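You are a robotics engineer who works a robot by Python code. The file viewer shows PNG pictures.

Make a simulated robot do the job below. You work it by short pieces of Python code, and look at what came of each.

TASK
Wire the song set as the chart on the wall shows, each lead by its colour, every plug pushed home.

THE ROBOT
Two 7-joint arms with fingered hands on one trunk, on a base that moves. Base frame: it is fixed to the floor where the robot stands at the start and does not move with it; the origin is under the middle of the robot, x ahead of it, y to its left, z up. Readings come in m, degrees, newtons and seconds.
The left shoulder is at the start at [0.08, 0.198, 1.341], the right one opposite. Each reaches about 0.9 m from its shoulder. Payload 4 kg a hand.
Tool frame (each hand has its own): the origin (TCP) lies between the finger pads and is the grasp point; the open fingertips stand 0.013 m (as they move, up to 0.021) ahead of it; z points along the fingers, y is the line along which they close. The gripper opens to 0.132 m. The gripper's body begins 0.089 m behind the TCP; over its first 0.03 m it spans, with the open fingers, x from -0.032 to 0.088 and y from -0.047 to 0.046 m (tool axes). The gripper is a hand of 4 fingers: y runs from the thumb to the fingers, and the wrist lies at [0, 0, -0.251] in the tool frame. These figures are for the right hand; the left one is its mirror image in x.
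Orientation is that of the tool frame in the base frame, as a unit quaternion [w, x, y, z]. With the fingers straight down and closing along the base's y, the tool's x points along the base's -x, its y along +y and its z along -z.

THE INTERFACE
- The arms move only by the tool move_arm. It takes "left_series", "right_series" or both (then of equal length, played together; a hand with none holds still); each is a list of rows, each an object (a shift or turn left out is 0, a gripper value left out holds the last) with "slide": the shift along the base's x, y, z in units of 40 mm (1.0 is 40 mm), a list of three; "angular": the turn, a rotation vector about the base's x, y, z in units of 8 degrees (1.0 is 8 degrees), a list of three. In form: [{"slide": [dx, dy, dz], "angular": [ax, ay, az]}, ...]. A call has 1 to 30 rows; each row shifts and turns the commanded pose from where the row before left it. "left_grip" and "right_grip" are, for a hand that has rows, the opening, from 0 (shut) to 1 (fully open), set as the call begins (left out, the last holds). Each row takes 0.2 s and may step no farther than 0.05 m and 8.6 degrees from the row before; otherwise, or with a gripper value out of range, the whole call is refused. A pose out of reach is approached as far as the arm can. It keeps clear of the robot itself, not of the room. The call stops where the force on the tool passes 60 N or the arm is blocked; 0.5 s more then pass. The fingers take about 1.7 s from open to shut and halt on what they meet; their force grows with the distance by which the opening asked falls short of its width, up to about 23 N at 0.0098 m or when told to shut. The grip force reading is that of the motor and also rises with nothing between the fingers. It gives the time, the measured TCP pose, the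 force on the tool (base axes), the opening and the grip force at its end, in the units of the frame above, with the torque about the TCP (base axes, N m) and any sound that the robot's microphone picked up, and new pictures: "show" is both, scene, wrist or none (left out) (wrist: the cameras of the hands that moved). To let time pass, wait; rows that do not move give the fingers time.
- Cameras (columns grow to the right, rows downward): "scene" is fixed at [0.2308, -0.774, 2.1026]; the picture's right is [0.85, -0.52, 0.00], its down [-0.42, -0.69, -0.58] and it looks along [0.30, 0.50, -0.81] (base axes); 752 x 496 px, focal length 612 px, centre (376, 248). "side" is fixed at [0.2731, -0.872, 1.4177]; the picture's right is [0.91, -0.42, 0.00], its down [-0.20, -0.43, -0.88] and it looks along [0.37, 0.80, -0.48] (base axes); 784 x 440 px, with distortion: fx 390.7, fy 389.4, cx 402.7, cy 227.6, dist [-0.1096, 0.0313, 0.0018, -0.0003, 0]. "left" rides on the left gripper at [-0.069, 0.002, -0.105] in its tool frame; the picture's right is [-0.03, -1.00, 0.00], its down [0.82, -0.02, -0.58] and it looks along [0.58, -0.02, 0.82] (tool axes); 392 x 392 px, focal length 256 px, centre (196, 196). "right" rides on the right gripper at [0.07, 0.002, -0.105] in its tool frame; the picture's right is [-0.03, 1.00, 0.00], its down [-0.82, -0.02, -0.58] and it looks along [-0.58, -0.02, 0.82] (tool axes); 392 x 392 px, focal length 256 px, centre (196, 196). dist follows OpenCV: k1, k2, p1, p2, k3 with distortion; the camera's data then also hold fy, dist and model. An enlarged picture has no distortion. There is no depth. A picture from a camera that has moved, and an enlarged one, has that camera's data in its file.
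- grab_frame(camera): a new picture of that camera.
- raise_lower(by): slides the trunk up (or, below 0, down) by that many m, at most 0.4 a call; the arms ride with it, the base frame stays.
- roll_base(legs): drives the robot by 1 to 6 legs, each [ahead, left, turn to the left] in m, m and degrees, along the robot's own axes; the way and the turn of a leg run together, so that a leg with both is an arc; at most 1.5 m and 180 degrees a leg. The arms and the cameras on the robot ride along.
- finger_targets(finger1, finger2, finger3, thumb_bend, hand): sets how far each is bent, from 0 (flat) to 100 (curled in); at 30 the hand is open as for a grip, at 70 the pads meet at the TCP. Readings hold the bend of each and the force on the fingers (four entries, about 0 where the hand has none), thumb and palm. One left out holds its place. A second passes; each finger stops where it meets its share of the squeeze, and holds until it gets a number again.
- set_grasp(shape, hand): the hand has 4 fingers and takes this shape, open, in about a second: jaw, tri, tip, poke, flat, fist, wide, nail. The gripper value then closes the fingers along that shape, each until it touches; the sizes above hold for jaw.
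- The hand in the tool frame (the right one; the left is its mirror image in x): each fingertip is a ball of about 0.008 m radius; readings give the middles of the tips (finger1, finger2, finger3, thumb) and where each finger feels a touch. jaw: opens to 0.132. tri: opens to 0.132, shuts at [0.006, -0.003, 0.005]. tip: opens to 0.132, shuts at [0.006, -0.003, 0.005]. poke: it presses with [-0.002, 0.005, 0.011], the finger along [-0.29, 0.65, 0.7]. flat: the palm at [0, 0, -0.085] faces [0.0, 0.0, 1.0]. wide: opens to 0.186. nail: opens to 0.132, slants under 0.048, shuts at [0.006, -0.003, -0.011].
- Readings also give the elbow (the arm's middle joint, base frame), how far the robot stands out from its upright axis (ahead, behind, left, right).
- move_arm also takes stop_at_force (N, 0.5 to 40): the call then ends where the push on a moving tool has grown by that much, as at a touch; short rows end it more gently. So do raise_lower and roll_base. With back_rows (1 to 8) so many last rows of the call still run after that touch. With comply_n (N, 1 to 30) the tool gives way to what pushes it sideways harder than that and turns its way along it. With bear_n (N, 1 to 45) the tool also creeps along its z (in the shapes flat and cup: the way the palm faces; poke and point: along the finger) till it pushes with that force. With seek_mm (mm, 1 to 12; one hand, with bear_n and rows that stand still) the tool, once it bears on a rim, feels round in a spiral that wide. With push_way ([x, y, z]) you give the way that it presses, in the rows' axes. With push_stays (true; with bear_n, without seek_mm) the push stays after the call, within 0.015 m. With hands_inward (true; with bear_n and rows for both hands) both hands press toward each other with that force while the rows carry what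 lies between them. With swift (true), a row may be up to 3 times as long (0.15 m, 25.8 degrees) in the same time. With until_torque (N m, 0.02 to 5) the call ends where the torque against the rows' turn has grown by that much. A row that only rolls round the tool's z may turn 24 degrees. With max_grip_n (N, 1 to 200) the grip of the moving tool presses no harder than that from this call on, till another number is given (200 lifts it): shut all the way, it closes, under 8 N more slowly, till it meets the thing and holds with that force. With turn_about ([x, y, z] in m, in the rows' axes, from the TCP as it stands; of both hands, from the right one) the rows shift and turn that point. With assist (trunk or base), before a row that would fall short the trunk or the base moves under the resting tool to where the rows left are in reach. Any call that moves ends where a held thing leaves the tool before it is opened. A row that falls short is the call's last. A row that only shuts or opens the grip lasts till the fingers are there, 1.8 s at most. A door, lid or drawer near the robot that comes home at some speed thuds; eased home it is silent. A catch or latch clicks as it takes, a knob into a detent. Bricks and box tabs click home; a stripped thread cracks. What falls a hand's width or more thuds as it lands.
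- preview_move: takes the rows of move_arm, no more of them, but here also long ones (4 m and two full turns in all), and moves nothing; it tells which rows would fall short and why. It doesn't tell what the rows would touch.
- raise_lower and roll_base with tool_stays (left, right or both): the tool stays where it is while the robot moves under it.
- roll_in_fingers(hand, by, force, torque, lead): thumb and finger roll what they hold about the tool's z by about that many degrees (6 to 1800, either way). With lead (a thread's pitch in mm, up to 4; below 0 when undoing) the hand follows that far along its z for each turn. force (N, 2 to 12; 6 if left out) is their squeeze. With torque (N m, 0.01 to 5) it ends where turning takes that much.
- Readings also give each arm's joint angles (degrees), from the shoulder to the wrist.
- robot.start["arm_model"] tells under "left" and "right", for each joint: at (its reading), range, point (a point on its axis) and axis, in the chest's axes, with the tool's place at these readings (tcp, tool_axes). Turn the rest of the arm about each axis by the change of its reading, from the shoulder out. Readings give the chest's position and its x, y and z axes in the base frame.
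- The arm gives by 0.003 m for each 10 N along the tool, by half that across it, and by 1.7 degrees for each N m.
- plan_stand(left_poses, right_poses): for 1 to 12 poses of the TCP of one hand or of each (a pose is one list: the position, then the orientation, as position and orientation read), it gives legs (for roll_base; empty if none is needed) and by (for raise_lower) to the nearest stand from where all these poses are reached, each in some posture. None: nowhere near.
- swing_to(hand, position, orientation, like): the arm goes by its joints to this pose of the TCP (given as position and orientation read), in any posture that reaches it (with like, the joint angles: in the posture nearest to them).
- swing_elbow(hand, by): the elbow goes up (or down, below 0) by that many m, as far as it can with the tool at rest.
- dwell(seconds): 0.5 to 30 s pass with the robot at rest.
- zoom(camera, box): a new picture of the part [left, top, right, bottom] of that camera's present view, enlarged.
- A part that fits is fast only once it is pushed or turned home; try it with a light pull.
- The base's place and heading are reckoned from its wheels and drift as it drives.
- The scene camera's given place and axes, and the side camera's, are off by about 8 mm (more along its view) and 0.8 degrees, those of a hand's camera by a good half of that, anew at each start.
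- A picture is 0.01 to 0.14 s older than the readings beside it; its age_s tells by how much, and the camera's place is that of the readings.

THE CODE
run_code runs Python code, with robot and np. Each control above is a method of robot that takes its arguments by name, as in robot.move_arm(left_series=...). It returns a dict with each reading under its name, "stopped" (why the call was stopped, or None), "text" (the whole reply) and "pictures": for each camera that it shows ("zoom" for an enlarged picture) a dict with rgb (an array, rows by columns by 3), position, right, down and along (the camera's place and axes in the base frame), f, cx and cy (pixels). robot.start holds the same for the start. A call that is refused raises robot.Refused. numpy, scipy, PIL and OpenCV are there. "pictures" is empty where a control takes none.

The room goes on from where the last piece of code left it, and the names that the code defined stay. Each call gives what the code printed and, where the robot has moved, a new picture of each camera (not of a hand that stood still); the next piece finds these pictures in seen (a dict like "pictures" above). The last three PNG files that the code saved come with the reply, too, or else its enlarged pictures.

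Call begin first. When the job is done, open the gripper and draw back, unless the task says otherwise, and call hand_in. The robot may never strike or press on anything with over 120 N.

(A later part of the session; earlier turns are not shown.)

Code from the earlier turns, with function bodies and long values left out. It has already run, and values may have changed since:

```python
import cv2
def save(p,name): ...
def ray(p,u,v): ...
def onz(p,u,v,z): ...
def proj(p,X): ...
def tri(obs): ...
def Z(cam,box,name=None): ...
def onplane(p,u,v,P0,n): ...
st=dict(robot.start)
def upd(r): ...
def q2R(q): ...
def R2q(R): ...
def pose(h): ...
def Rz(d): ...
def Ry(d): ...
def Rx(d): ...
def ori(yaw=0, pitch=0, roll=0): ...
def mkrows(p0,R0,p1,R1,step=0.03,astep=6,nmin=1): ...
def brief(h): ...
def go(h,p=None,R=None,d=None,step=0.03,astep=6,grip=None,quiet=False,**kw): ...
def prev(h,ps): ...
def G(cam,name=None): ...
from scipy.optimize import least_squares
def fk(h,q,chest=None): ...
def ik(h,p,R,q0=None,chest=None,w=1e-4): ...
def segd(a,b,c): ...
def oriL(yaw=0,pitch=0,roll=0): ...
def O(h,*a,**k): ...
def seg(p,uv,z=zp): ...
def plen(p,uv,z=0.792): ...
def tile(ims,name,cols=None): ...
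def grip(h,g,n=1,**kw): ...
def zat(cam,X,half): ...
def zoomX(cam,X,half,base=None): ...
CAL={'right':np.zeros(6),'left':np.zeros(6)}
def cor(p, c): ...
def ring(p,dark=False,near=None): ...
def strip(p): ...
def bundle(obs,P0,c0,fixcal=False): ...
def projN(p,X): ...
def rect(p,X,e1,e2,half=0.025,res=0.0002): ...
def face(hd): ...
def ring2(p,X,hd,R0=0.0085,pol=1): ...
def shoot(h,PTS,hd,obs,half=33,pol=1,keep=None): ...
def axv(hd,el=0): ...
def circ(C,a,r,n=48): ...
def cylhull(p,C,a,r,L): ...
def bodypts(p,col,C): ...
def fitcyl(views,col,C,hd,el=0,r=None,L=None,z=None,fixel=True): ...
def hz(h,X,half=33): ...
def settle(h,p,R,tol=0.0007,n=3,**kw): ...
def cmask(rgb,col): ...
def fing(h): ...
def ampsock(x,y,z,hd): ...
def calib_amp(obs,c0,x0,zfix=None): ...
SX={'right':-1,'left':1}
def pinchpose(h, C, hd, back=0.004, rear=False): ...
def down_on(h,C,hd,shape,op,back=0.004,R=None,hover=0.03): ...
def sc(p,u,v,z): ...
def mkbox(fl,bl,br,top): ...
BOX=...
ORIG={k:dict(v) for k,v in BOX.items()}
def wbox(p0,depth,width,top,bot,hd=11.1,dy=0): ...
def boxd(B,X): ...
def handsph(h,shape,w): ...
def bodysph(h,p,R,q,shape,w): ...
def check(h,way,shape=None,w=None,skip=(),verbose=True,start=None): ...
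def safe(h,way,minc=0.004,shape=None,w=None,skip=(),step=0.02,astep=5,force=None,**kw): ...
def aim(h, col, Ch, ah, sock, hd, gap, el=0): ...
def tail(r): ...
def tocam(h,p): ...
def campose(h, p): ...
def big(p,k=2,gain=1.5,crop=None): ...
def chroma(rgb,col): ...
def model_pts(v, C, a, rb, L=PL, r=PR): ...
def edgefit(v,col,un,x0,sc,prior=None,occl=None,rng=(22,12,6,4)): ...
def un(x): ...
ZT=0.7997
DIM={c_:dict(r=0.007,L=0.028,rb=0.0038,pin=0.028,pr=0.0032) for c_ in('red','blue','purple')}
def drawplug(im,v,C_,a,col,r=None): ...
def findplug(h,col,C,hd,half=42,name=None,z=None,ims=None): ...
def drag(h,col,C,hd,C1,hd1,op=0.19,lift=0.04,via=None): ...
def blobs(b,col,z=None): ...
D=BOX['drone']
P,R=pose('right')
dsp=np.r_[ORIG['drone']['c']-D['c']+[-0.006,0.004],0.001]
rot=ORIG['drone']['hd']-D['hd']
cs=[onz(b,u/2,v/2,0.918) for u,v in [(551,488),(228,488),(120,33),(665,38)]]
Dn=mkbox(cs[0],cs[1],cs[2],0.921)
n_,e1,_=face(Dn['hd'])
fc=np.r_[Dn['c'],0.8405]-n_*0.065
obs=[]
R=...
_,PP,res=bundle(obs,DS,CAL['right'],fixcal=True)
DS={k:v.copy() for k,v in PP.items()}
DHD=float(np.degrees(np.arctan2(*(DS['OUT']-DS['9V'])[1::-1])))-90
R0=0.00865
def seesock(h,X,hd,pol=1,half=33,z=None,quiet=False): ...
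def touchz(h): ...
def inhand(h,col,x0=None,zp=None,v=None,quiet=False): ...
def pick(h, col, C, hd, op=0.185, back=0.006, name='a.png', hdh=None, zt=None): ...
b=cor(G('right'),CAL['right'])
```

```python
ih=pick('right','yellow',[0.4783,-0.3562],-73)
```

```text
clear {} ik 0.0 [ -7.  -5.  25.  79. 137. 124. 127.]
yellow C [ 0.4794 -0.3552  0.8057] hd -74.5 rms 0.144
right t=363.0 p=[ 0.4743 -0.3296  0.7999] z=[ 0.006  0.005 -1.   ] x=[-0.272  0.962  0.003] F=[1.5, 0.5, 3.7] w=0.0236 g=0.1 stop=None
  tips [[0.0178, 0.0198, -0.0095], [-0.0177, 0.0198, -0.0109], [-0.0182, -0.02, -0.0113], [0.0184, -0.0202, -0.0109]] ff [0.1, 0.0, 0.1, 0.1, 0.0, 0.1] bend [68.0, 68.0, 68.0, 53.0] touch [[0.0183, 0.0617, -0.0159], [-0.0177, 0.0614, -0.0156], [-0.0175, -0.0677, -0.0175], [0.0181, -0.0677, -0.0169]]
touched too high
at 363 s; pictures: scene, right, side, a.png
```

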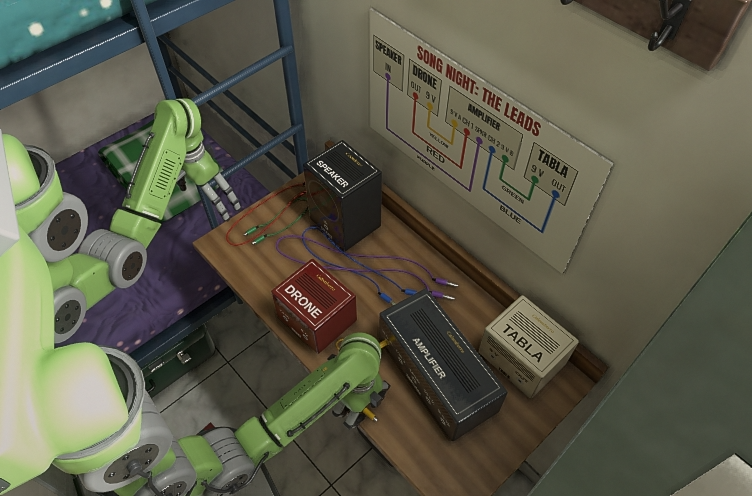

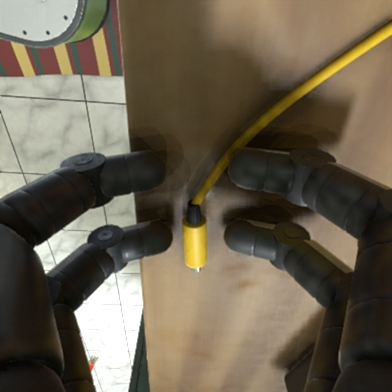

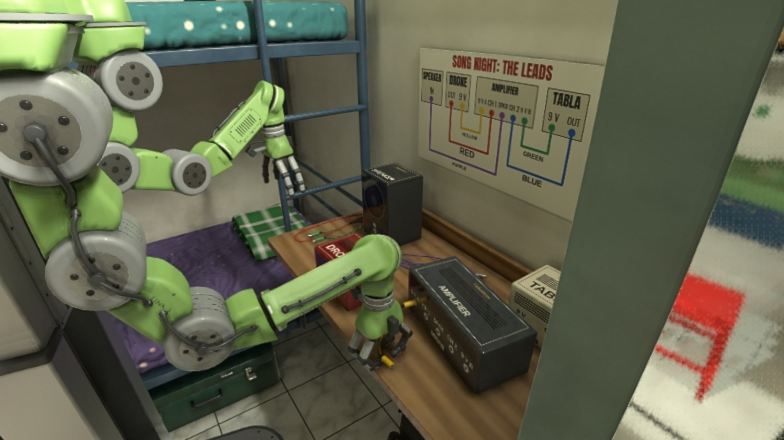

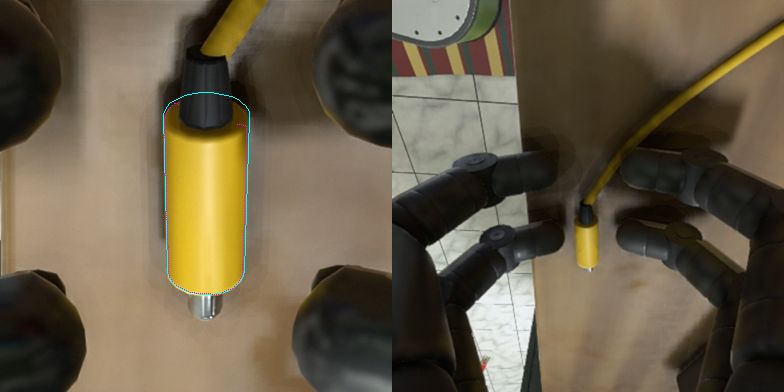

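```python
def grasp_at(h,col,C,hd,hdh,op,back=0.006,side=0.0,name='a.png',zt=None,ims=None):
    zt=ZT if zt is None else zt; ims=[] if ims is None else ims
    R=O(h,hdh); pin_=np.array([C[0],C[1],zt])-back*axv(hd); t=pin_-0.018*axv(hdh)+side*axv(hdh+90); t[2]=zt+0.011
    go(h,t,R,quiet=True,stop_at_force=4,grip=op,step=0.008); settle(h,t,R,tol=0.001,n=2)
    go(h,t-[0,0,0.011],R,quiet=True,step=0.003,stop_at_force=4)
    for i in range(3):
        grip(h,op,n=4,bear_n=3)
        if st[h+'_ft_force'][2]>2.0 and max(st[h+'_finger forces'][:4])>0.6: break
    print(brief(h)); fing(h)
    if pose(h)[0][2]>zt-0.001: print('touched too high'); tile(ims+[G(h)],name); return None
    grip(h,0,n=12,bear_n=3,max_grip_n=5); fing(h)
    i0=inhand(h,col); ims.append(i0['im'])
    go(h,d=[0,0,0.02],step=0.005,quiet=True); grip(h,0,n=5,max_grip_n=14); print(brief(h)); fing(h)
    i1=inhand(h,col); ims.append(i1['im']); tile(ims,name); return i1
def pick(h,col,C,hd,op=0.2,back=0.006,name='a.png',dh=0,side=0.0,zt=None):
    zt=ZT if zt is None else zt; D=DIM[col]; ims=[]
    R=O(h,hd+dh); t=pinchpose(h,np.array([C[0],C[1],zt]),hd+dh,back); t[2]=zt+0.03
    c_,e=check(h,[(t+[0,0,0.02],R),(t-[0,0,0.033],R)],'nail',op*0.132,skip=('table',))
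    if c_<0.002 or e>0.002: print('NO'); return None
    go(h,t+[0,0,0.02],R,grip=op,quiet=True); go(h,t,R,quiet=True,stop_at_force=4)
    f=findplug(h,col,C,hd,half=48,ims=ims,z=zt+D['r'])
    if np.linalg.norm(f['C'][:2]-np.array(C[:2]))>0.015 or f['rms']>0.2: tile(ims,name); print('plug not where expected'); return None
    return grasp_at(h,col,f['C'],f['hd'],f['hd']+dh,op,back,side,name,zt,ims)
go('right',d=[0,0,0.012],step=0.004)
ih=grasp_at('right','yellow',[0.4794,-0.3552],-74.5,-83,0.23,side=0.002)
```

```text
right t=364.1 p=[ 0.4738 -0.3304  0.8108] z=[ 0.006  0.005 -1.   ] x=[-0.273  0.962  0.003] F=[0.2, 0.1, -0.6] w=0.0241 g=0.2 stop=None err 1.4 mm 0.1 deg
right t=368.5 p=[ 0.4785 -0.3309  0.7971] z=[ 0.004 -0.001 -1.   ] x=[-0.126  0.992 -0.002] F=[0.3, -0.6, 3.4] w=0.0282 g=0.1 stop=None
  tips [[0.0178, 0.0227, -0.0102], [-0.0175, 0.0231, -0.0111], [-0.0182, -0.0232, -0.0108], [0.0177, -0.0234, -0.0109]] ff [0.6, 0.5, 0.8, 0.1, 1.4, 0.1] bend [66.0, 66.0, 66.0, 50.0] touch [[0.0203, 0.0193, -0.0026], [-0.0167, 0.0177, -0.0032], [-0.0164, -0.0185, -0.0036], [0.0215, -0.0201, -0.0022]]
  tips [[0.0189, 0.0046, -0.0106], [-0.0175, 0.0114, -0.0115], [-0.0179, -0.0121, -0.0123], [0.0188, -0.0098, -0.011]] ff [2.4, 3.0, 3.1, 0.0, 1.8, 0.0] bend [76.0, 73.0, 73.0, 60.0] touch [[0.0177, 0.0054, -0.0035], [-0.0189, 0.0056, -0.0104], [-0.0176, -0.006, -0.0105], [0.0197, -0.0067, -0.0036]]
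in hand y,s,z mm [-0.2  5.4 -9.2] touch z -10.1 yaw/pitch [6.  0.3] rb 3.6 med 0.04 [21, 13, 17]
right t=373.6 p=[ 0.4773 -0.3306  0.8154] z=[ 0.002 -0.001 -1.   ] x=[-0.126  0.992 -0.002] F=[0.3, 0.6, -0.6] w=0.0021 g=14.5 stop=None
  tips [[0.0181, 0.0048, -0.0108], [-0.0181, 0.0112, -0.0119], [-0.0171, -0.0111, -0.0116], [0.0188, -0.0098, -0.011]] ff [0.1, 10.9, 10.7, 0.0, 0.0, 0.1] bend [76.0, 74.0, 74.0, 61.0] touch [None, [-0.0196, 0.005, -0.0118], [-0.0173, -0.006, -0.0102], None]
in hand y,s,z mm [-0.2  6.7 -7.9] touch z -10.6 yaw/pitch [ 4.2 -0.2] rb 3.7 med 0.034 [21, 12, 17]
at 374 s; pictures: scene, right, side, a.png
```

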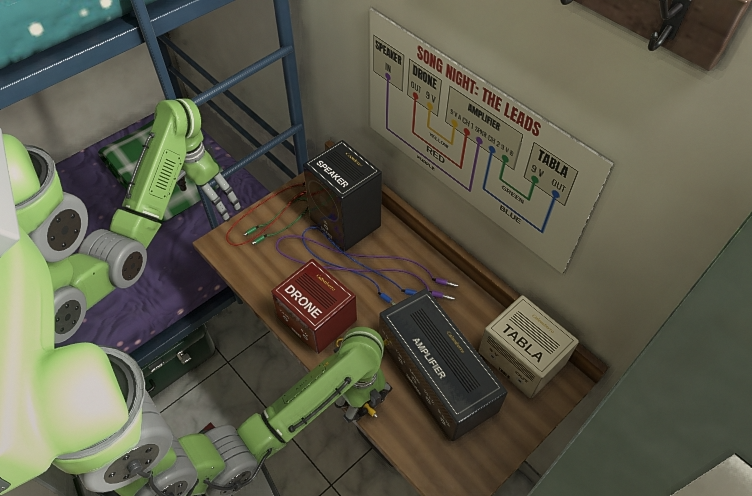

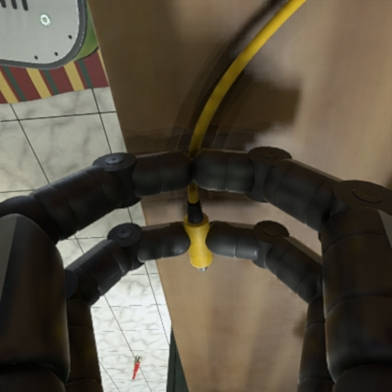

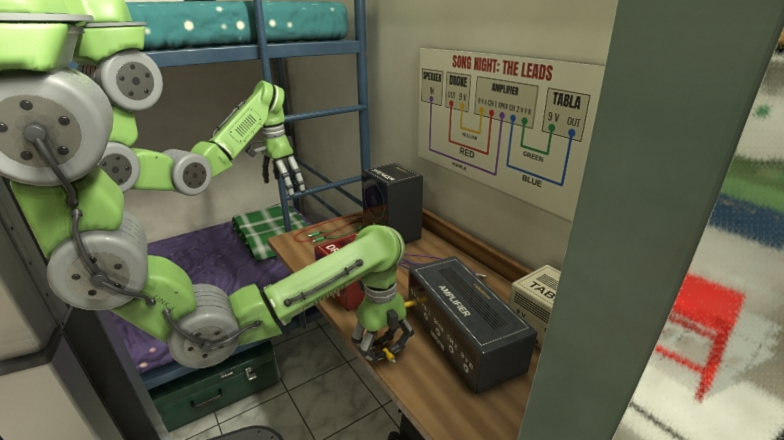

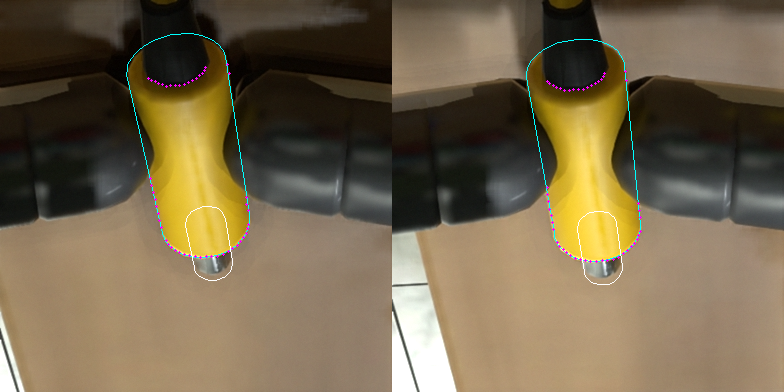

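```python
def aim(h,col,ih,sock,hd,gap,R=None,el=0):
    R=pose(h)[1] if R is None else R; D=DIM[col]; aw=R@ih['a']
    hw=np.degrees(np.arctan2(aw[1],aw[0])); ew=np.degrees(np.arcsin(aw[2]))
    R1=Rz(hd)@Ry(ew-el)@Rz(-hw)@R
    tip=ih['C']+ih['a']*(D['L']/2+D['pin']); return np.array(sock)-axv(hd)*gap-R1@tip,R1
p1,R1=aim('right','yellow',ih,DS['9V'],DHD,0.022,R=ori(DHD))
ok=safe('right',[([0.44,-0.29,0.85],ori(-40)),([0.385,-0.22,0.85],ori(0)),(p1,R1)],step=0.015,force=None)
def hold(h,xy,hd,top=0.92,n_=12,skip=('drone',),pitch=0):
    if st[h+'_shape']!='jaw': upd(robot.set_grasp(shape='jaw',hand=h))
    grip(h,0.25,max_grip_n=200)
    R=O(h,hd,pitch); p=np.r_[xy,top+0.014]
    c_,e=check(h,[(p+[0,0,0.06],R),(p+[0,0,0.008],R)],skip=())
    if c_<0.003: print('NO'); return False
    if not safe(h,[(p+[0,0,0.06],R),(p+[0,0,0.008],R)],minc=0.002): return False
    return True
def press(h,n_=12):
    r=grip(h,0.25,n=8,bear_n=n_,push_way=[0,0,-1],push_stays=True); print(brief(h)); tail(r)
if ok and hold('left',[0.525,-0.045],0): press('left')
```

```text
clear {'drone': (0.018, 'hand', 1, 0.6), 'table': (0.025, 'hand', 0, 0.17)} ik 0.0 [-39. -11.  33.  84. 130. 135.  69.]
right t=379.9 p=[ 0.3708 -0.148   0.8364] z=[-0.003 -0.006 -1.   ] x=[-0.987 -0.161  0.004] F=[0.8, 0.2, 0.0] w=0.0016 g=13.9 stop=None err 1.2 mm 0.4 deg
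clear {'drone': (0.007, 'hand', 1, 1.0), 'other': (0.029, 'arm', 1, 1.0)} ik 0.0 [ -8.  -5.  59.  59. 120. 148.  38.]
clear {'drone': (0.007, 'hand', 1, 1.0), 'other': (0.029, 'arm', 1, 1.0)} ik 0.0 [ -8.  -5.  59.  59. 120. 148.  38.]
left t=387.6 p=[ 0.5282 -0.0435  0.9426] z=[ 0.002 -0.002 -1.   ] x=[1.    0.002 0.002] F=[-0.2, -0.4, -0.1] w=0.0328 g=0.1 stop=None err 3.6 mm 0.2 deg
left t=389.4 p=[ 0.5277 -0.0425  0.934 ] z=[ 0.008 -0.006 -1.   ] x=[1.    0.004 0.008] F=[-2.8, -1.0, 11.3] w=0.0336 g=0.0 stop=None
  |
at 389 s; pictures: scene, right, left, side
```

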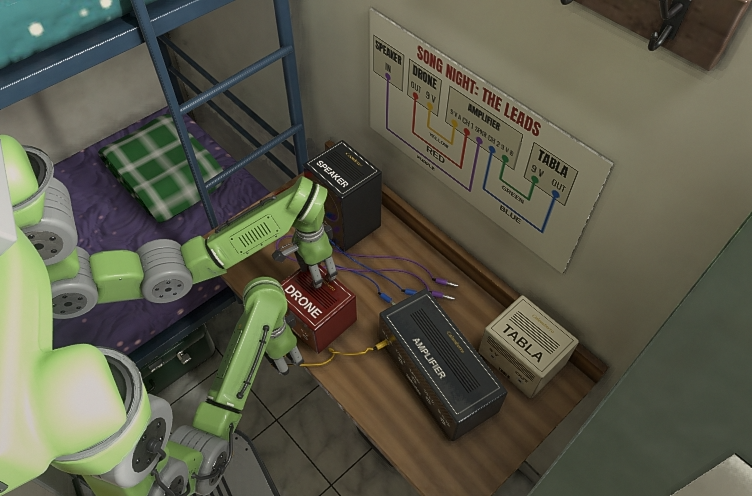

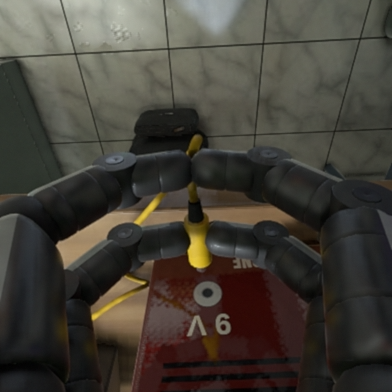

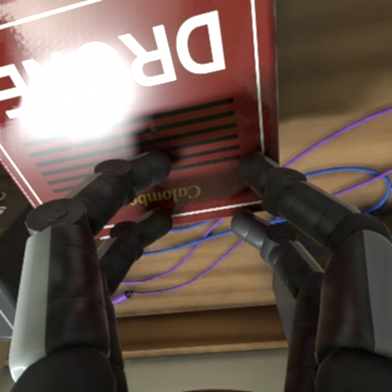

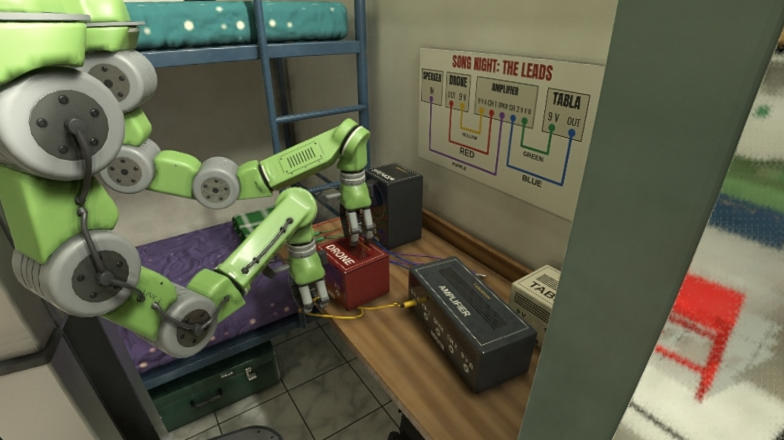

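```python
def rel(h,d=(0,0,0),rv=(0,0,0),about=None,step=0.004,astep=2,extra=0,**kw):
    d=np.array(d,float); rv=np.array(rv,float); n_=int(max(1,np.ceil(np.linalg.norm(d)/step),np.ceil(np.linalg.norm(rv)/astep)))
    rows=[{'slide':[float(x) for x in d/n_/0.04],'angular':[float(x) for x in rv/n_/8]}]*n_+[{}]*extra
    if about is not None: kw['turn_about']=[float(x) for x in about]
    return upd(robot.move_arm(**{h+'_series':rows},**kw))
def measure(h,col,X,hd,x0=None,pol=1):
    D=DIM[col]; ih=inhand(h,col,x0=x0); P,R=campose(h,ih['v'])
    z=hz(h,X,33); P2,R2=campose(h,z); ss=seesock(h,X,hd,pol=pol,z=z,quiet=True)
    S_={k:P+R@R2.T@(ss[k]-P2) for k in('size','z','face')}
    tip=P+R@(ih['C']+ih['a']*(D['L']/2+D['pin'])); aw=R@ih['a']; n_=axv(hd); l=axv(hd+90)
    e={k:np.array([(S_[k]-tip)@n_,(S_[k]-tip)@l,(S_[k]-tip)[2]]) for k in S_}
    dy=(hd-np.degrees(np.arctan2(aw[1],aw[0]))+180)%360-180; el=np.degrees(np.arcsin(aw[2]))
    print('ok',ss['ok'],'gap,left,up mm: size',(e['size']*1000).round(1),'z',(e['z']*1000).round(1),'| yaw err',round(dy,1),'elev',round(el,1),'sock',ss['size'])
    return dict(e=e,dy=dy,el=el,tip=tip,P=P,R=R,ih=ih,ss=ss,S=S_)
def align(h,col,X,hd,gaps,key='size',name='a.png',pol=1):
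    ims=[]; x0=None
    for g in gaps:
        m=measure(h,col,X,hd,x0,pol); x0=m['ih']['x']; e=m['e'][key]; ims=[m['ih']['im'],big(m['ss']['pic'],1,1.5)]
        if not m['ss']['ok'] or abs(e[1])>0.02 or abs(e[2])>0.012 or abs(m['el'])>15: print('ABORT'); tile(ims,name); return None
        X=m['S'][key]; n_=axv(hd); l=axv(hd+90)
        rv=np.array([0,0,m['dy']])+l*m['el']
        r=rel(h,n_*(e[0]-g)+l*e[1]+[0,0,e[2]],rv,about=m['tip']-m['P'],extra=1,stop_at_force=4)
        if r['stopped']: print(brief(h)); break
    m=measure(h,col,X,hd,x0,pol); tile(ims+[m['ih']['im'],big(m['ss']['pic'],1,1.5)],name); return m
m=align('right','yellow',DS['9V'],DHD,[0.016,0.014])
```

```text
in hand y,s,z mm [-0.2  4.6 -9.7] touch z -9.7 yaw/pitch [ 3.1 -0.6] rb 4.0 med 0.039 [21, 11, 17]
ok True gap,left,up mm: size [26.3  1.  -3.5] z [25.8  1.  -3.2] | yaw err 1.3 elev 0.4 sock [ 0.4392 -0.1337  0.8433]
in hand y,s,z mm [-0.2  4.6 -9.7] touch z -9.1 yaw/pitch [ 3.  -0.7] rb 4.1 med 0.037 [21, 11, 17]
ok True gap,left,up mm: size [14.9 -0.5  0.3] z [12.9 -0.4  1.8] | yaw err 0.0 elev -0.3 sock [ 0.4403 -0.1329  0.8419]
in hand y,s,z mm [-0.2  4.5 -9.8] touch z -9.5 yaw/pitch [ 3.  -0.6] rb 4.1 med 0.031 [21, 11, 16]
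ok True gap,left,up mm: size [14.1  1.  -0.1] z [16.4  0.8 -1.8] | yaw err 0.1 elev 0.3 sock [ 0.4408 -0.1337  0.8436]
at 392 s; pictures: scene, right, side, a.png
```

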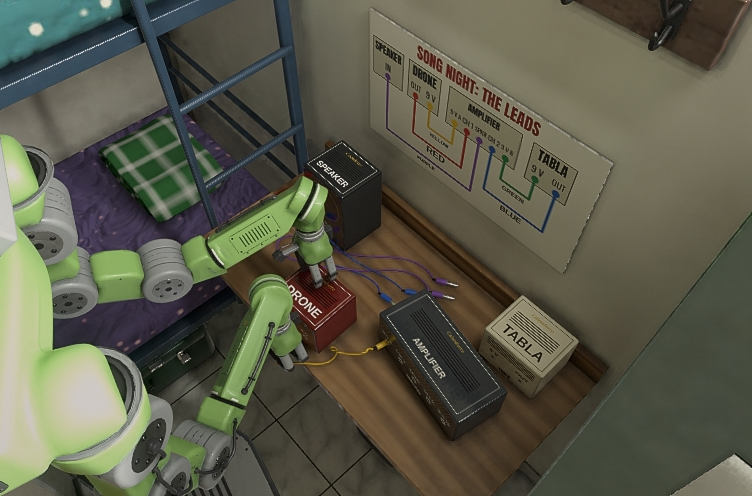

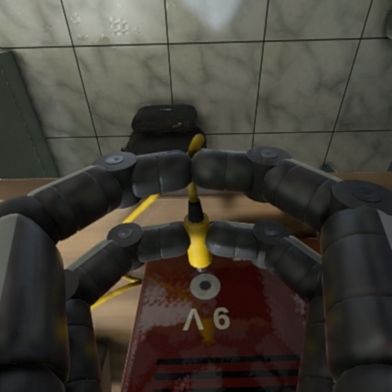

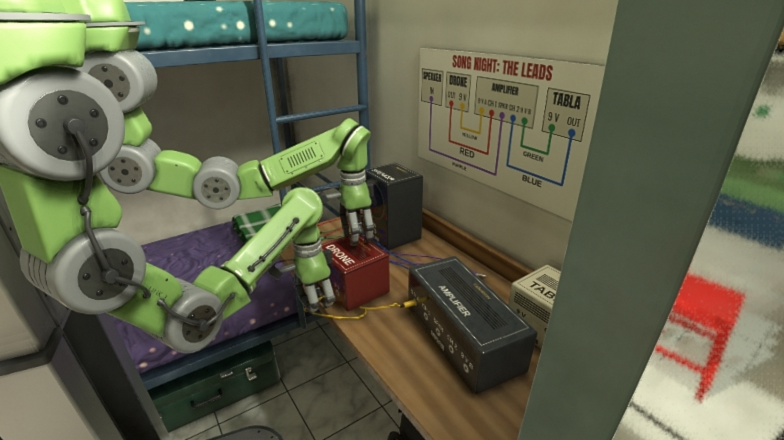

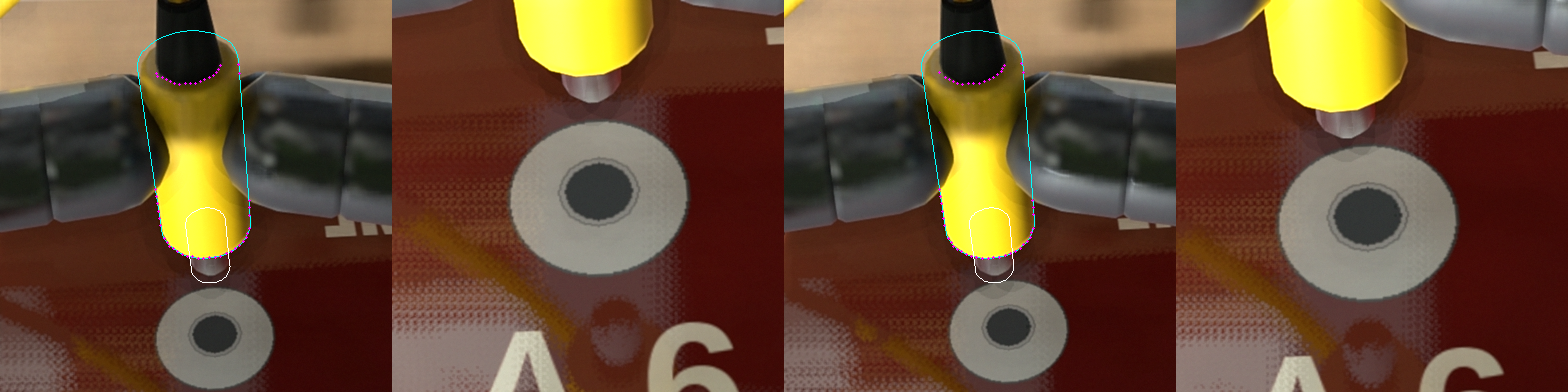

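```python
def push(h,hd,f,n_=6,P0=None,**kw):
    nn=[float(x) for x in axv(hd)]
    r=upd(robot.move_arm(**{h+'_series':[{}]*n_},bear_n=f,push_way=nn,**kw)); F=np.array(st.get(h+'_mean force',[0,0,0])); 
    d=pose(h)[0]-P0 if P0 is not None else np.zeros(3)
    print('push',f,'travel mm',(np.array([d@axv(hd),d@axv(hd+90),d[2]])*1000).round(1),'F mean',np.array([F@axv(hd),F@axv(hd+90),F[2]]).round(1),'now',round(float(np.array(st[h+'_ft_force'])@axv(hd)),1),r['stopped'],end=' '); tail(r)
    return 'snap' in r['text'] or 'click' in r['text']
def enter(h,m,hd,key='size',upto=-0.002,gain=0.7):
    e=m['e'][key]; P0=pose(h)[0]+axv(hd)*e[0]
    rel(h,axv(hd)*(e[0]-0.004)+gain*(axv(hd+90)*e[1]+[0,0,e[2]]),step=0.003,stop_at_force=4)
    r=rel(h,axv(hd)*(0.004-upto),step=0.001,stop_at_force=4); d=pose(h)[0]-P0
    print('entered mm',(np.array([d@axv(hd),d@axv(hd+90),d[2]])*1000).round(1),st[h+'_ft_force'],r['stopped']); tail(r); return P0
P0=enter('right',m,DHD); z1=hz('right',m['S']['size'],33)
for f_ in(4,9):
    if push('right',DHD,f_,8,P0): break
z2=hz('right',m['S']['size'],33); tile([big(z1,1),big(z2,1)],'a.png')
```

```text
entered mm [ 0.2  2.3 -0.6] [0.3, 0.0, -0.4] None
  | 
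push 4 travel mm [4.8 1.6 0.2] F mean [-1.9 -0.2 -0.5] now -2.7 None   | 
push 9 travel mm [ 8.3  2.2 -1. ] F mean [-5.8 -0.1  0.2] now -9.0 None   |
at 399 s; pictures: scene, right, side, a.png
```

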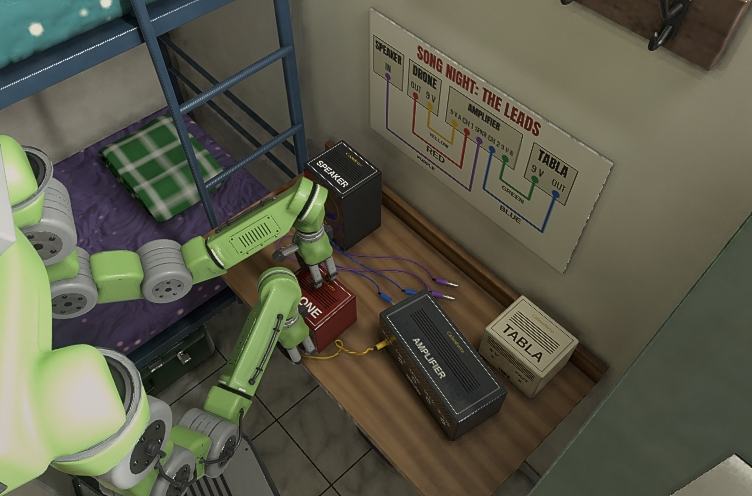

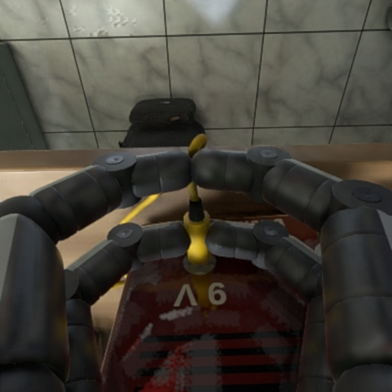

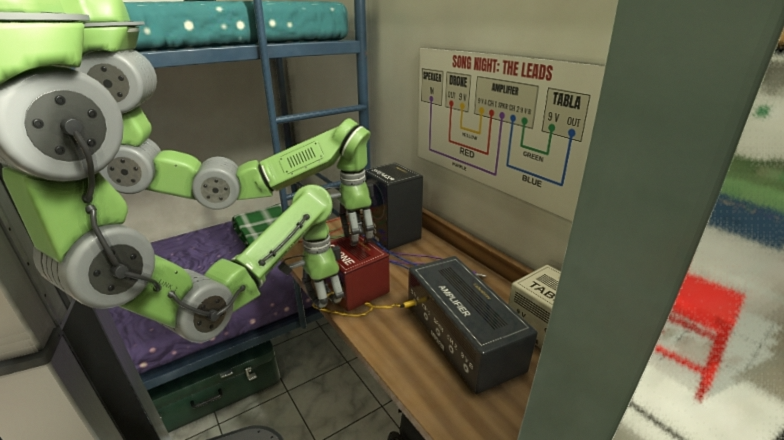

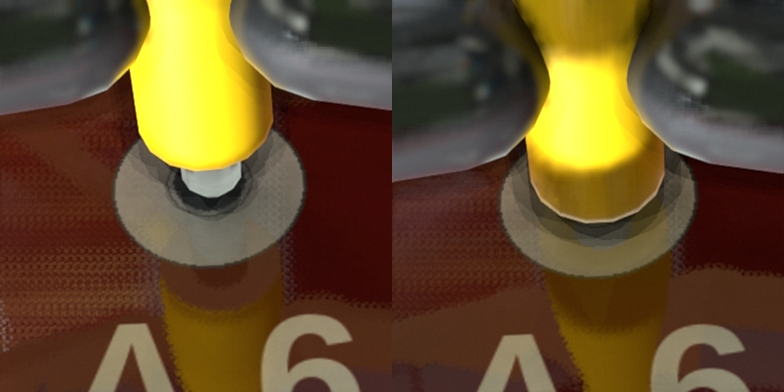

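```python
ih=inhand('right','yellow'); print('axis',pose('right')[1]@ih['a'],axv(DHD))
for f_ in(11,13):
    if push('right',DHD,f_,8,P0): break
z2=hz('right',m['S']['size'],33); tile([ih['im'],big(z2,1)],'a.png'); print(brief('left'))
```

```text
in hand y,s,z mm [-0.1  3.9 -9. ] touch z -8.6 yaw/pitch [1.2 2.8] rb 3.9 med 0.042 [21, 9, 17]
axis [ 0.9777  0.203  -0.0543] [0.9718 0.2357 0.    ]
push 11 travel mm [11.5  2.3 -1.4] F mean [-7.5 -0.1 -0.1] now -10.7 None   | heard: snap
left t=401.0 p=[ 0.527  -0.0439  0.9345] z=[ 0.008 -0.004 -1.   ] x=[1.    0.002 0.008] F=[-0.3, 1.6, 12.0] w=0.0339 g=0.0 stop=None
at 401 s; pictures: scene, right, side, a.png
```

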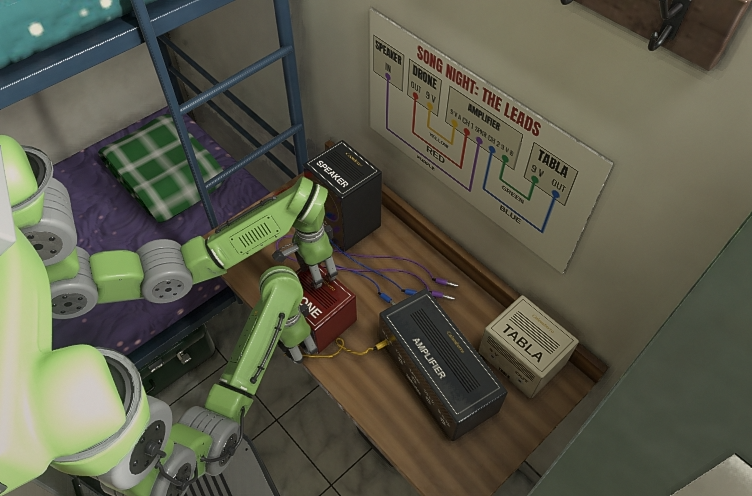

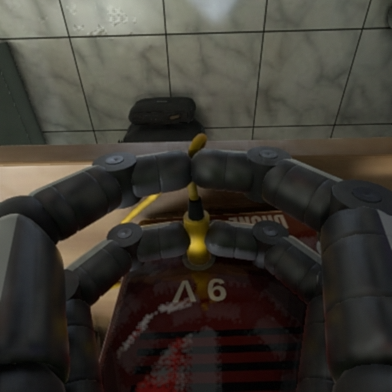

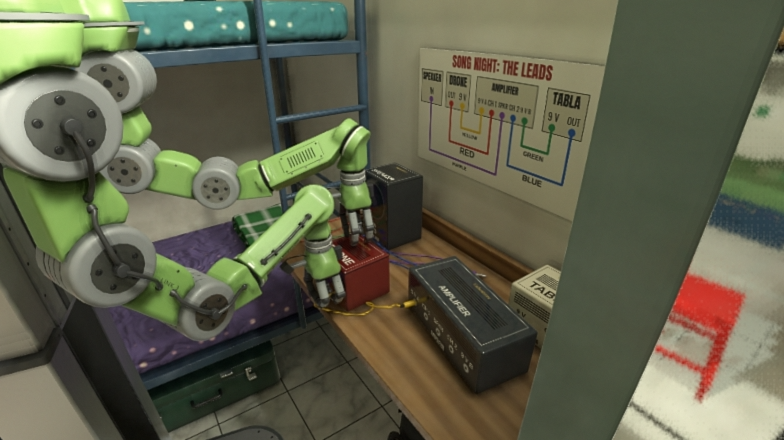

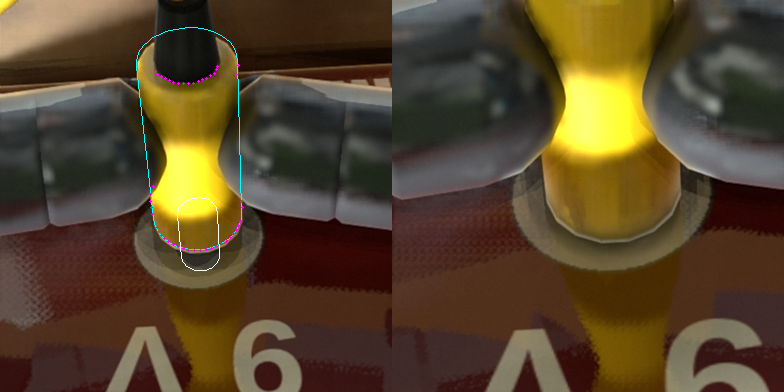

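```python
def release(h,hd,X,op=0.2,up=0.04,name='a.png',back=0.008):
    push(h,hd,1,5); P1=pose(h)[0]
    r=upd(robot.move_arm(**{h+'_series':[{}]*6},bear_n=2,push_way=[float(x) for x in -axv(hd)])); print('pull',st.get(h+'_mean force'),'moved mm',round(float((pose(h)[0]-P1)@axv(hd))*1000,1),end=' '); tail(r)
    grip(h,op,n=3,max_grip_n=200); 
    r=rel(h,-axv(hd)*back+[0,0,up],step=0.008,stop_at_force=4); print(brief(h))
    z=hz(h,np.array(X)-axv(hd)*0.01,40); tile([big(z,1)],name); return z
release('right',DHD,DS['9V'])
go('left',d=[0,0,0.06],step=0.015)
```

```text
push 1 travel mm [0. 0. 0.] F mean [-3.2 -0.2 -0.9] now -2.3 None   | 
pull [1.59, 0.23, -1.1] moved mm -0.5   | 
right t=407.8 p=[ 0.3979 -0.141   0.8728] z=[-0.004 -0.    -1.   ] x=[-0.983 -0.183  0.004] F=[0.6, -0.8, 0.2] w=0.0274 g=0.1 stop=None
left t=408.9 p=[ 0.526  -0.0418  0.9877] z=[ 0.004  0.    -1.   ] x=[1.    0.002 0.004] F=[-0.9, 0.3, -0.6] w=0.0338 g=0.1 stop=None err 7.0 mm 0.4 deg
at 409 s; pictures: scene, right, left, side, a.png
```

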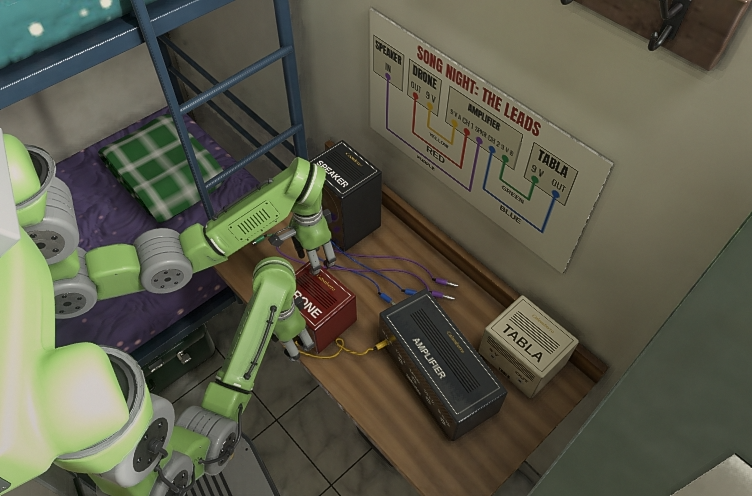

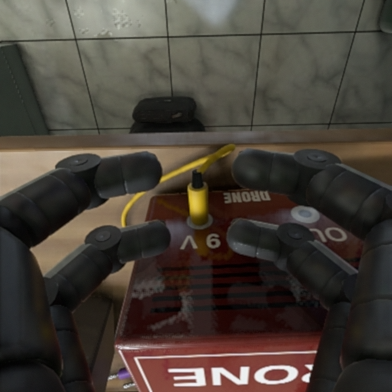

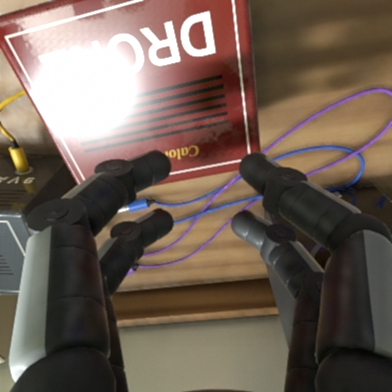

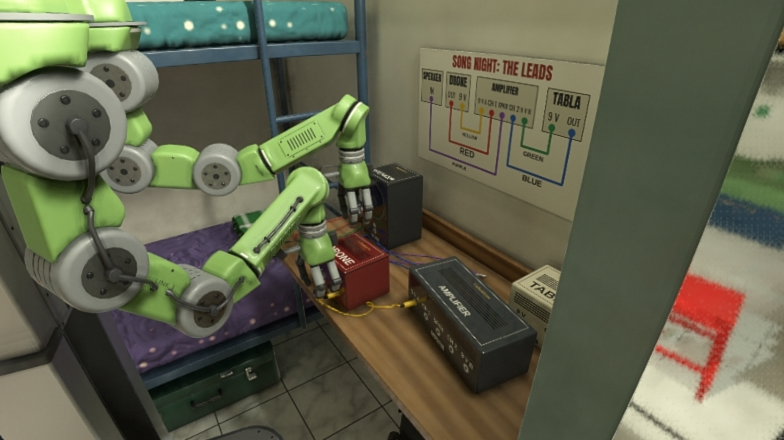

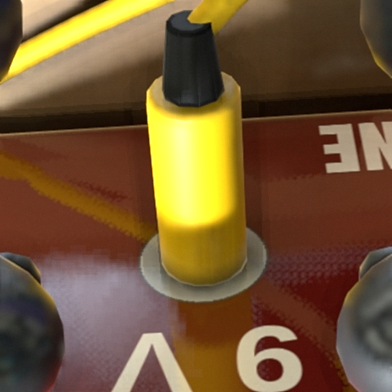

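```python
safe('right',[([0.385,-0.15,0.93],ori(10)),([0.45,-0.38,0.96],ori(0,5))])
safe('left',[([0.52,0.10,0.98],oriL(11,5))]); grip('left',1.0,max_grip_n=200)
SHD=11.5; SS=np.array([0.640,0.137,0.842]); LOB=[]
for p,a in [([0.55,0.118,0.89],(11,5,0)),([0.56,0.12,0.86],(11,0,0)),([0.54,0.09,0.87],(40,15,0)),([0.55,0.16,0.87],(-25,15,0)),([0.58,0.13,0.86],(11,35,0)),([0.55,0.12,0.90],(11,20,15)),([0.55,0.13,0.90],(11,20,-15)),([0.53,0.15,0.93],(0,0,0))]:
    c_,e=check('left',[(p,oriL(*a))],verbose=False)
    if c_<0.012 or e>0.001: print('skip',p,a,c_,e); continue
    r=go('left',p,oriL(*a),quiet=True); upd(robot.dwell(seconds=0.5))
    ss=seesock('left',SS,SHD)
    if ss['ok']: LOB.append((strip(ss['pic']),ss['size'])); SS=np.mean([x[1] for x in LOB],0)
def handeye(LO,c0):
    # LO: (picture corrected with zero, measured world point)
    def f(x):
        out=[]
        for p,X in LO:
            M=np.array([p['right'],p['down'],p['along']]).T; xc=M.T@(X-p['position']); q=cor(p,x[:6])
            out+=list((q['position']+np.array([q['right'],q['down'],q['along']]).T@xc-x[6:9])*1000)
        return np.r_[out,x[:3]/0.008,x[3:6]/0.004]
    return least_squares(f,np.r_[c0,np.mean([x[1] for x in LO],0)],x_scale=0.01)
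s=handeye(LOB,np.zeros(6)); print(np.degrees(s.x[:3]),s.x[3:6],s.x[6:],s.fun[:-6].std())
save(G('left'),'a.png')
```

```text
clear {'drone': (0.016, 'hand', 0, 0.25), 'other': (0.024, 'hand', 0, 0.5)} ik 0.0 [  0. -23.  59.  86. 108. 161.  18.]
right t=413.8 p=[ 0.4502 -0.3814  0.9596] z=[ 0.084 -0.006 -0.996] x=[-0.996 -0.    -0.084] F=[-0.2, 0.2, 0.4] w=0.0274 g=0.1 stop=None err 1.5 mm 0.4 deg
clear {} ik 0.0 [ 11.  -9.  62.  65. 121. 147.  31.]
left t=415.9 p=[0.5194 0.1016 0.9814] z=[ 0.084  0.008 -0.996] x=[0.979 0.187 0.084] F=[1.2, -0.2, -0.7] w=0.0338 g=0.0 stop=None err 2.2 mm 0.5 deg
ring score 0.95 rms 0.01 on face [0.6417 0.1287 0.8447] on z [0.6449 0.1292 0.842 ] by size [0.6573 0.1314 0.8315]
ring score 0.94 rms 0.014 on face [0.6572 0.1319 0.8309] on z [0.6564 0.1318 0.8315] by size [0.6566 0.1318 0.8313]
skip [0.54, 0.09, 0.87] (40, 15, 0) 0.011 3.695175511507259e-08
ring score 0.93 rms 0.014 on face [0.6593 0.12   0.8374] on z [0.6692 0.1161 0.8314] by size [0.6597 0.1199 0.8371]
ring score 0.93 rms 0.013 on face [0.6573 0.1306 0.8416] on z [0.6825 0.1341 0.8333] by size [0.6573 0.1305 0.8416]
ring score 0.95 rms 0.012 on face [0.6572 0.1313 0.8377] on z [0.6605 0.1321 0.8354] by size [0.6595 0.1319 0.8361]
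ring score 0.93 rms 0.013 on face [0.6579 0.1302 0.8351] on z [0.6572 0.1302 0.8355] by size [0.6583 0.1302 0.8348]
ring score 0.94 rms 0.012 on face [0.6587 0.1262 0.828 ] on z [0.6516 0.127  0.8354] by size [0.6572 0.1264 0.8296]
[ 0.0878 -0.028  -0.0834] [-0.0029 -0.0083 -0.0144] [0.6426 0.1244 0.8374] 0.9178320365974536
at 431 s; pictures: scene, right, left, side, a.png
```

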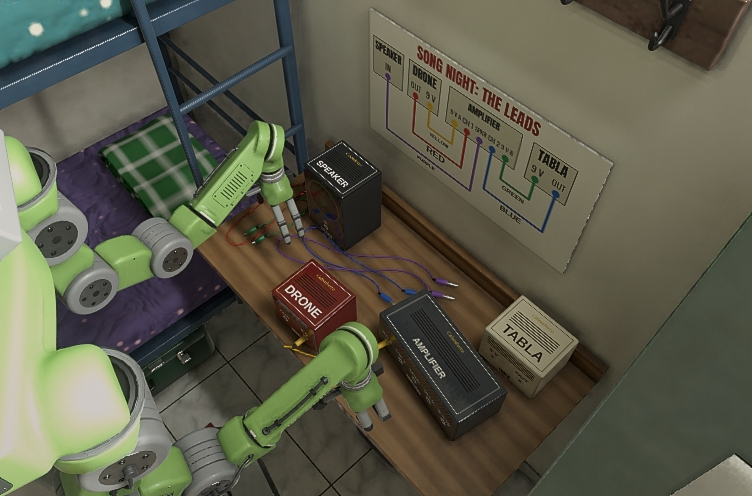

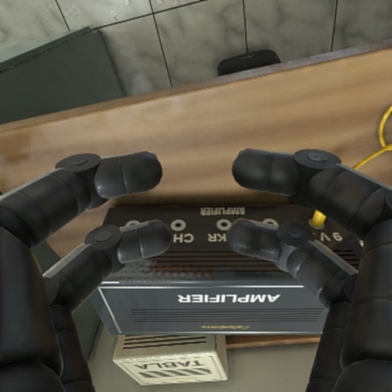

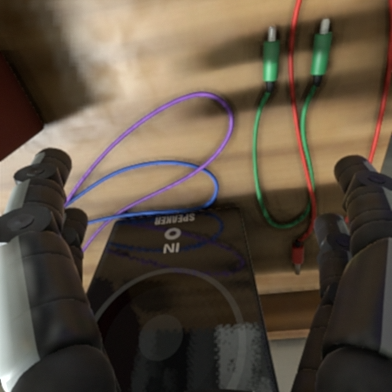

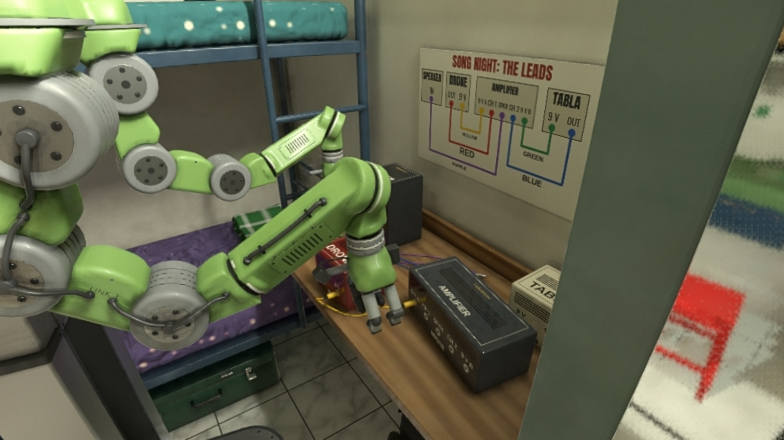

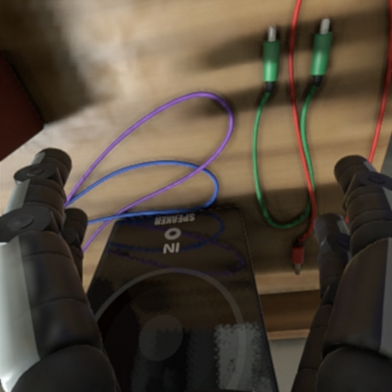

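```python
def handeye(LO,c0,free=True):
    def f(x):
        out=[]
        for p,X in LO:
            M=np.array([p['right'],p['down'],p['along']]).T; xc=M.T@(X-p['position'])*(1+x[9]); q=cor(p,x[:6])
            out+=list((q['position']+np.array([q['right'],q['down'],q['along']]).T@xc-x[6:9])*1000)
        return np.r_[out,x[:3]/0.008,x[3:6]/0.005,x[9]/(0.1 if free else 1e-4)]
    return least_squares(f,np.r_[c0,np.mean([x[1] for x in LO],0),0],x_scale=0.01)
s=handeye(LOB,np.zeros(6)); print(np.degrees(s.x[:3]),s.x[3:6],s.x[6:],s.fun[:-7].std())
CAL['left']=s.x[:6].copy()
upd(robot.set_grasp(shape='nail',hand='left')); grip('left',0.2,n=2); upd(robot.dwell(seconds=0.5))
ims=[]
for h in('left','right'):
    t=tocam(h,Z(h,[130,130,270,270])); im=big(t,2,2.0)
    for T in st[h+'_fingertips']:
        u,v=proj(t,T); cv2.circle(im,(int(u*2),int(v*2)),int(2*0.008*t['f']/np.linalg.norm(T-t['position'])),(0,255,255),1)
    ims.append(im); fing(h)
tile(ims,'a.png')
```

```text
[0.0114 0.0107 0.0052] [-0.0025 -0.0061 -0.0071] [ 0.6397  0.1254  0.8414 -0.0497] 0.673297236223989
  tips [[-0.0184, 0.0205, -0.0106], [0.0174, 0.0212, -0.0108], [0.0179, -0.0214, -0.0106], [-0.0181, -0.0212, -0.0108]] ff [0.1, 0.0, 0.0, 0.0, 0.1, 0.0] bend [67.0, 67.0, 67.0, 51.0] touch [[-0.0204, 0.024, 0.0142], None, [0.016, -0.0241, 0.0134], None]
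  tips [[0.0174, 0.0225, -0.0114], [-0.0182, 0.022, -0.0102], [-0.0179, -0.0213, -0.0113], [0.0182, -0.0224, -0.0105]] ff [0.1, 0.0, 0.0, 0.0, 0.0, 0.0] bend [67.0, 67.0, 68.0, 51.0] touch [None, [-0.0196, 0.0053, -0.0094], [-0.0176, -0.0053, -0.0089], None]
at 435 s; pictures: scene, left, side, a.png
```

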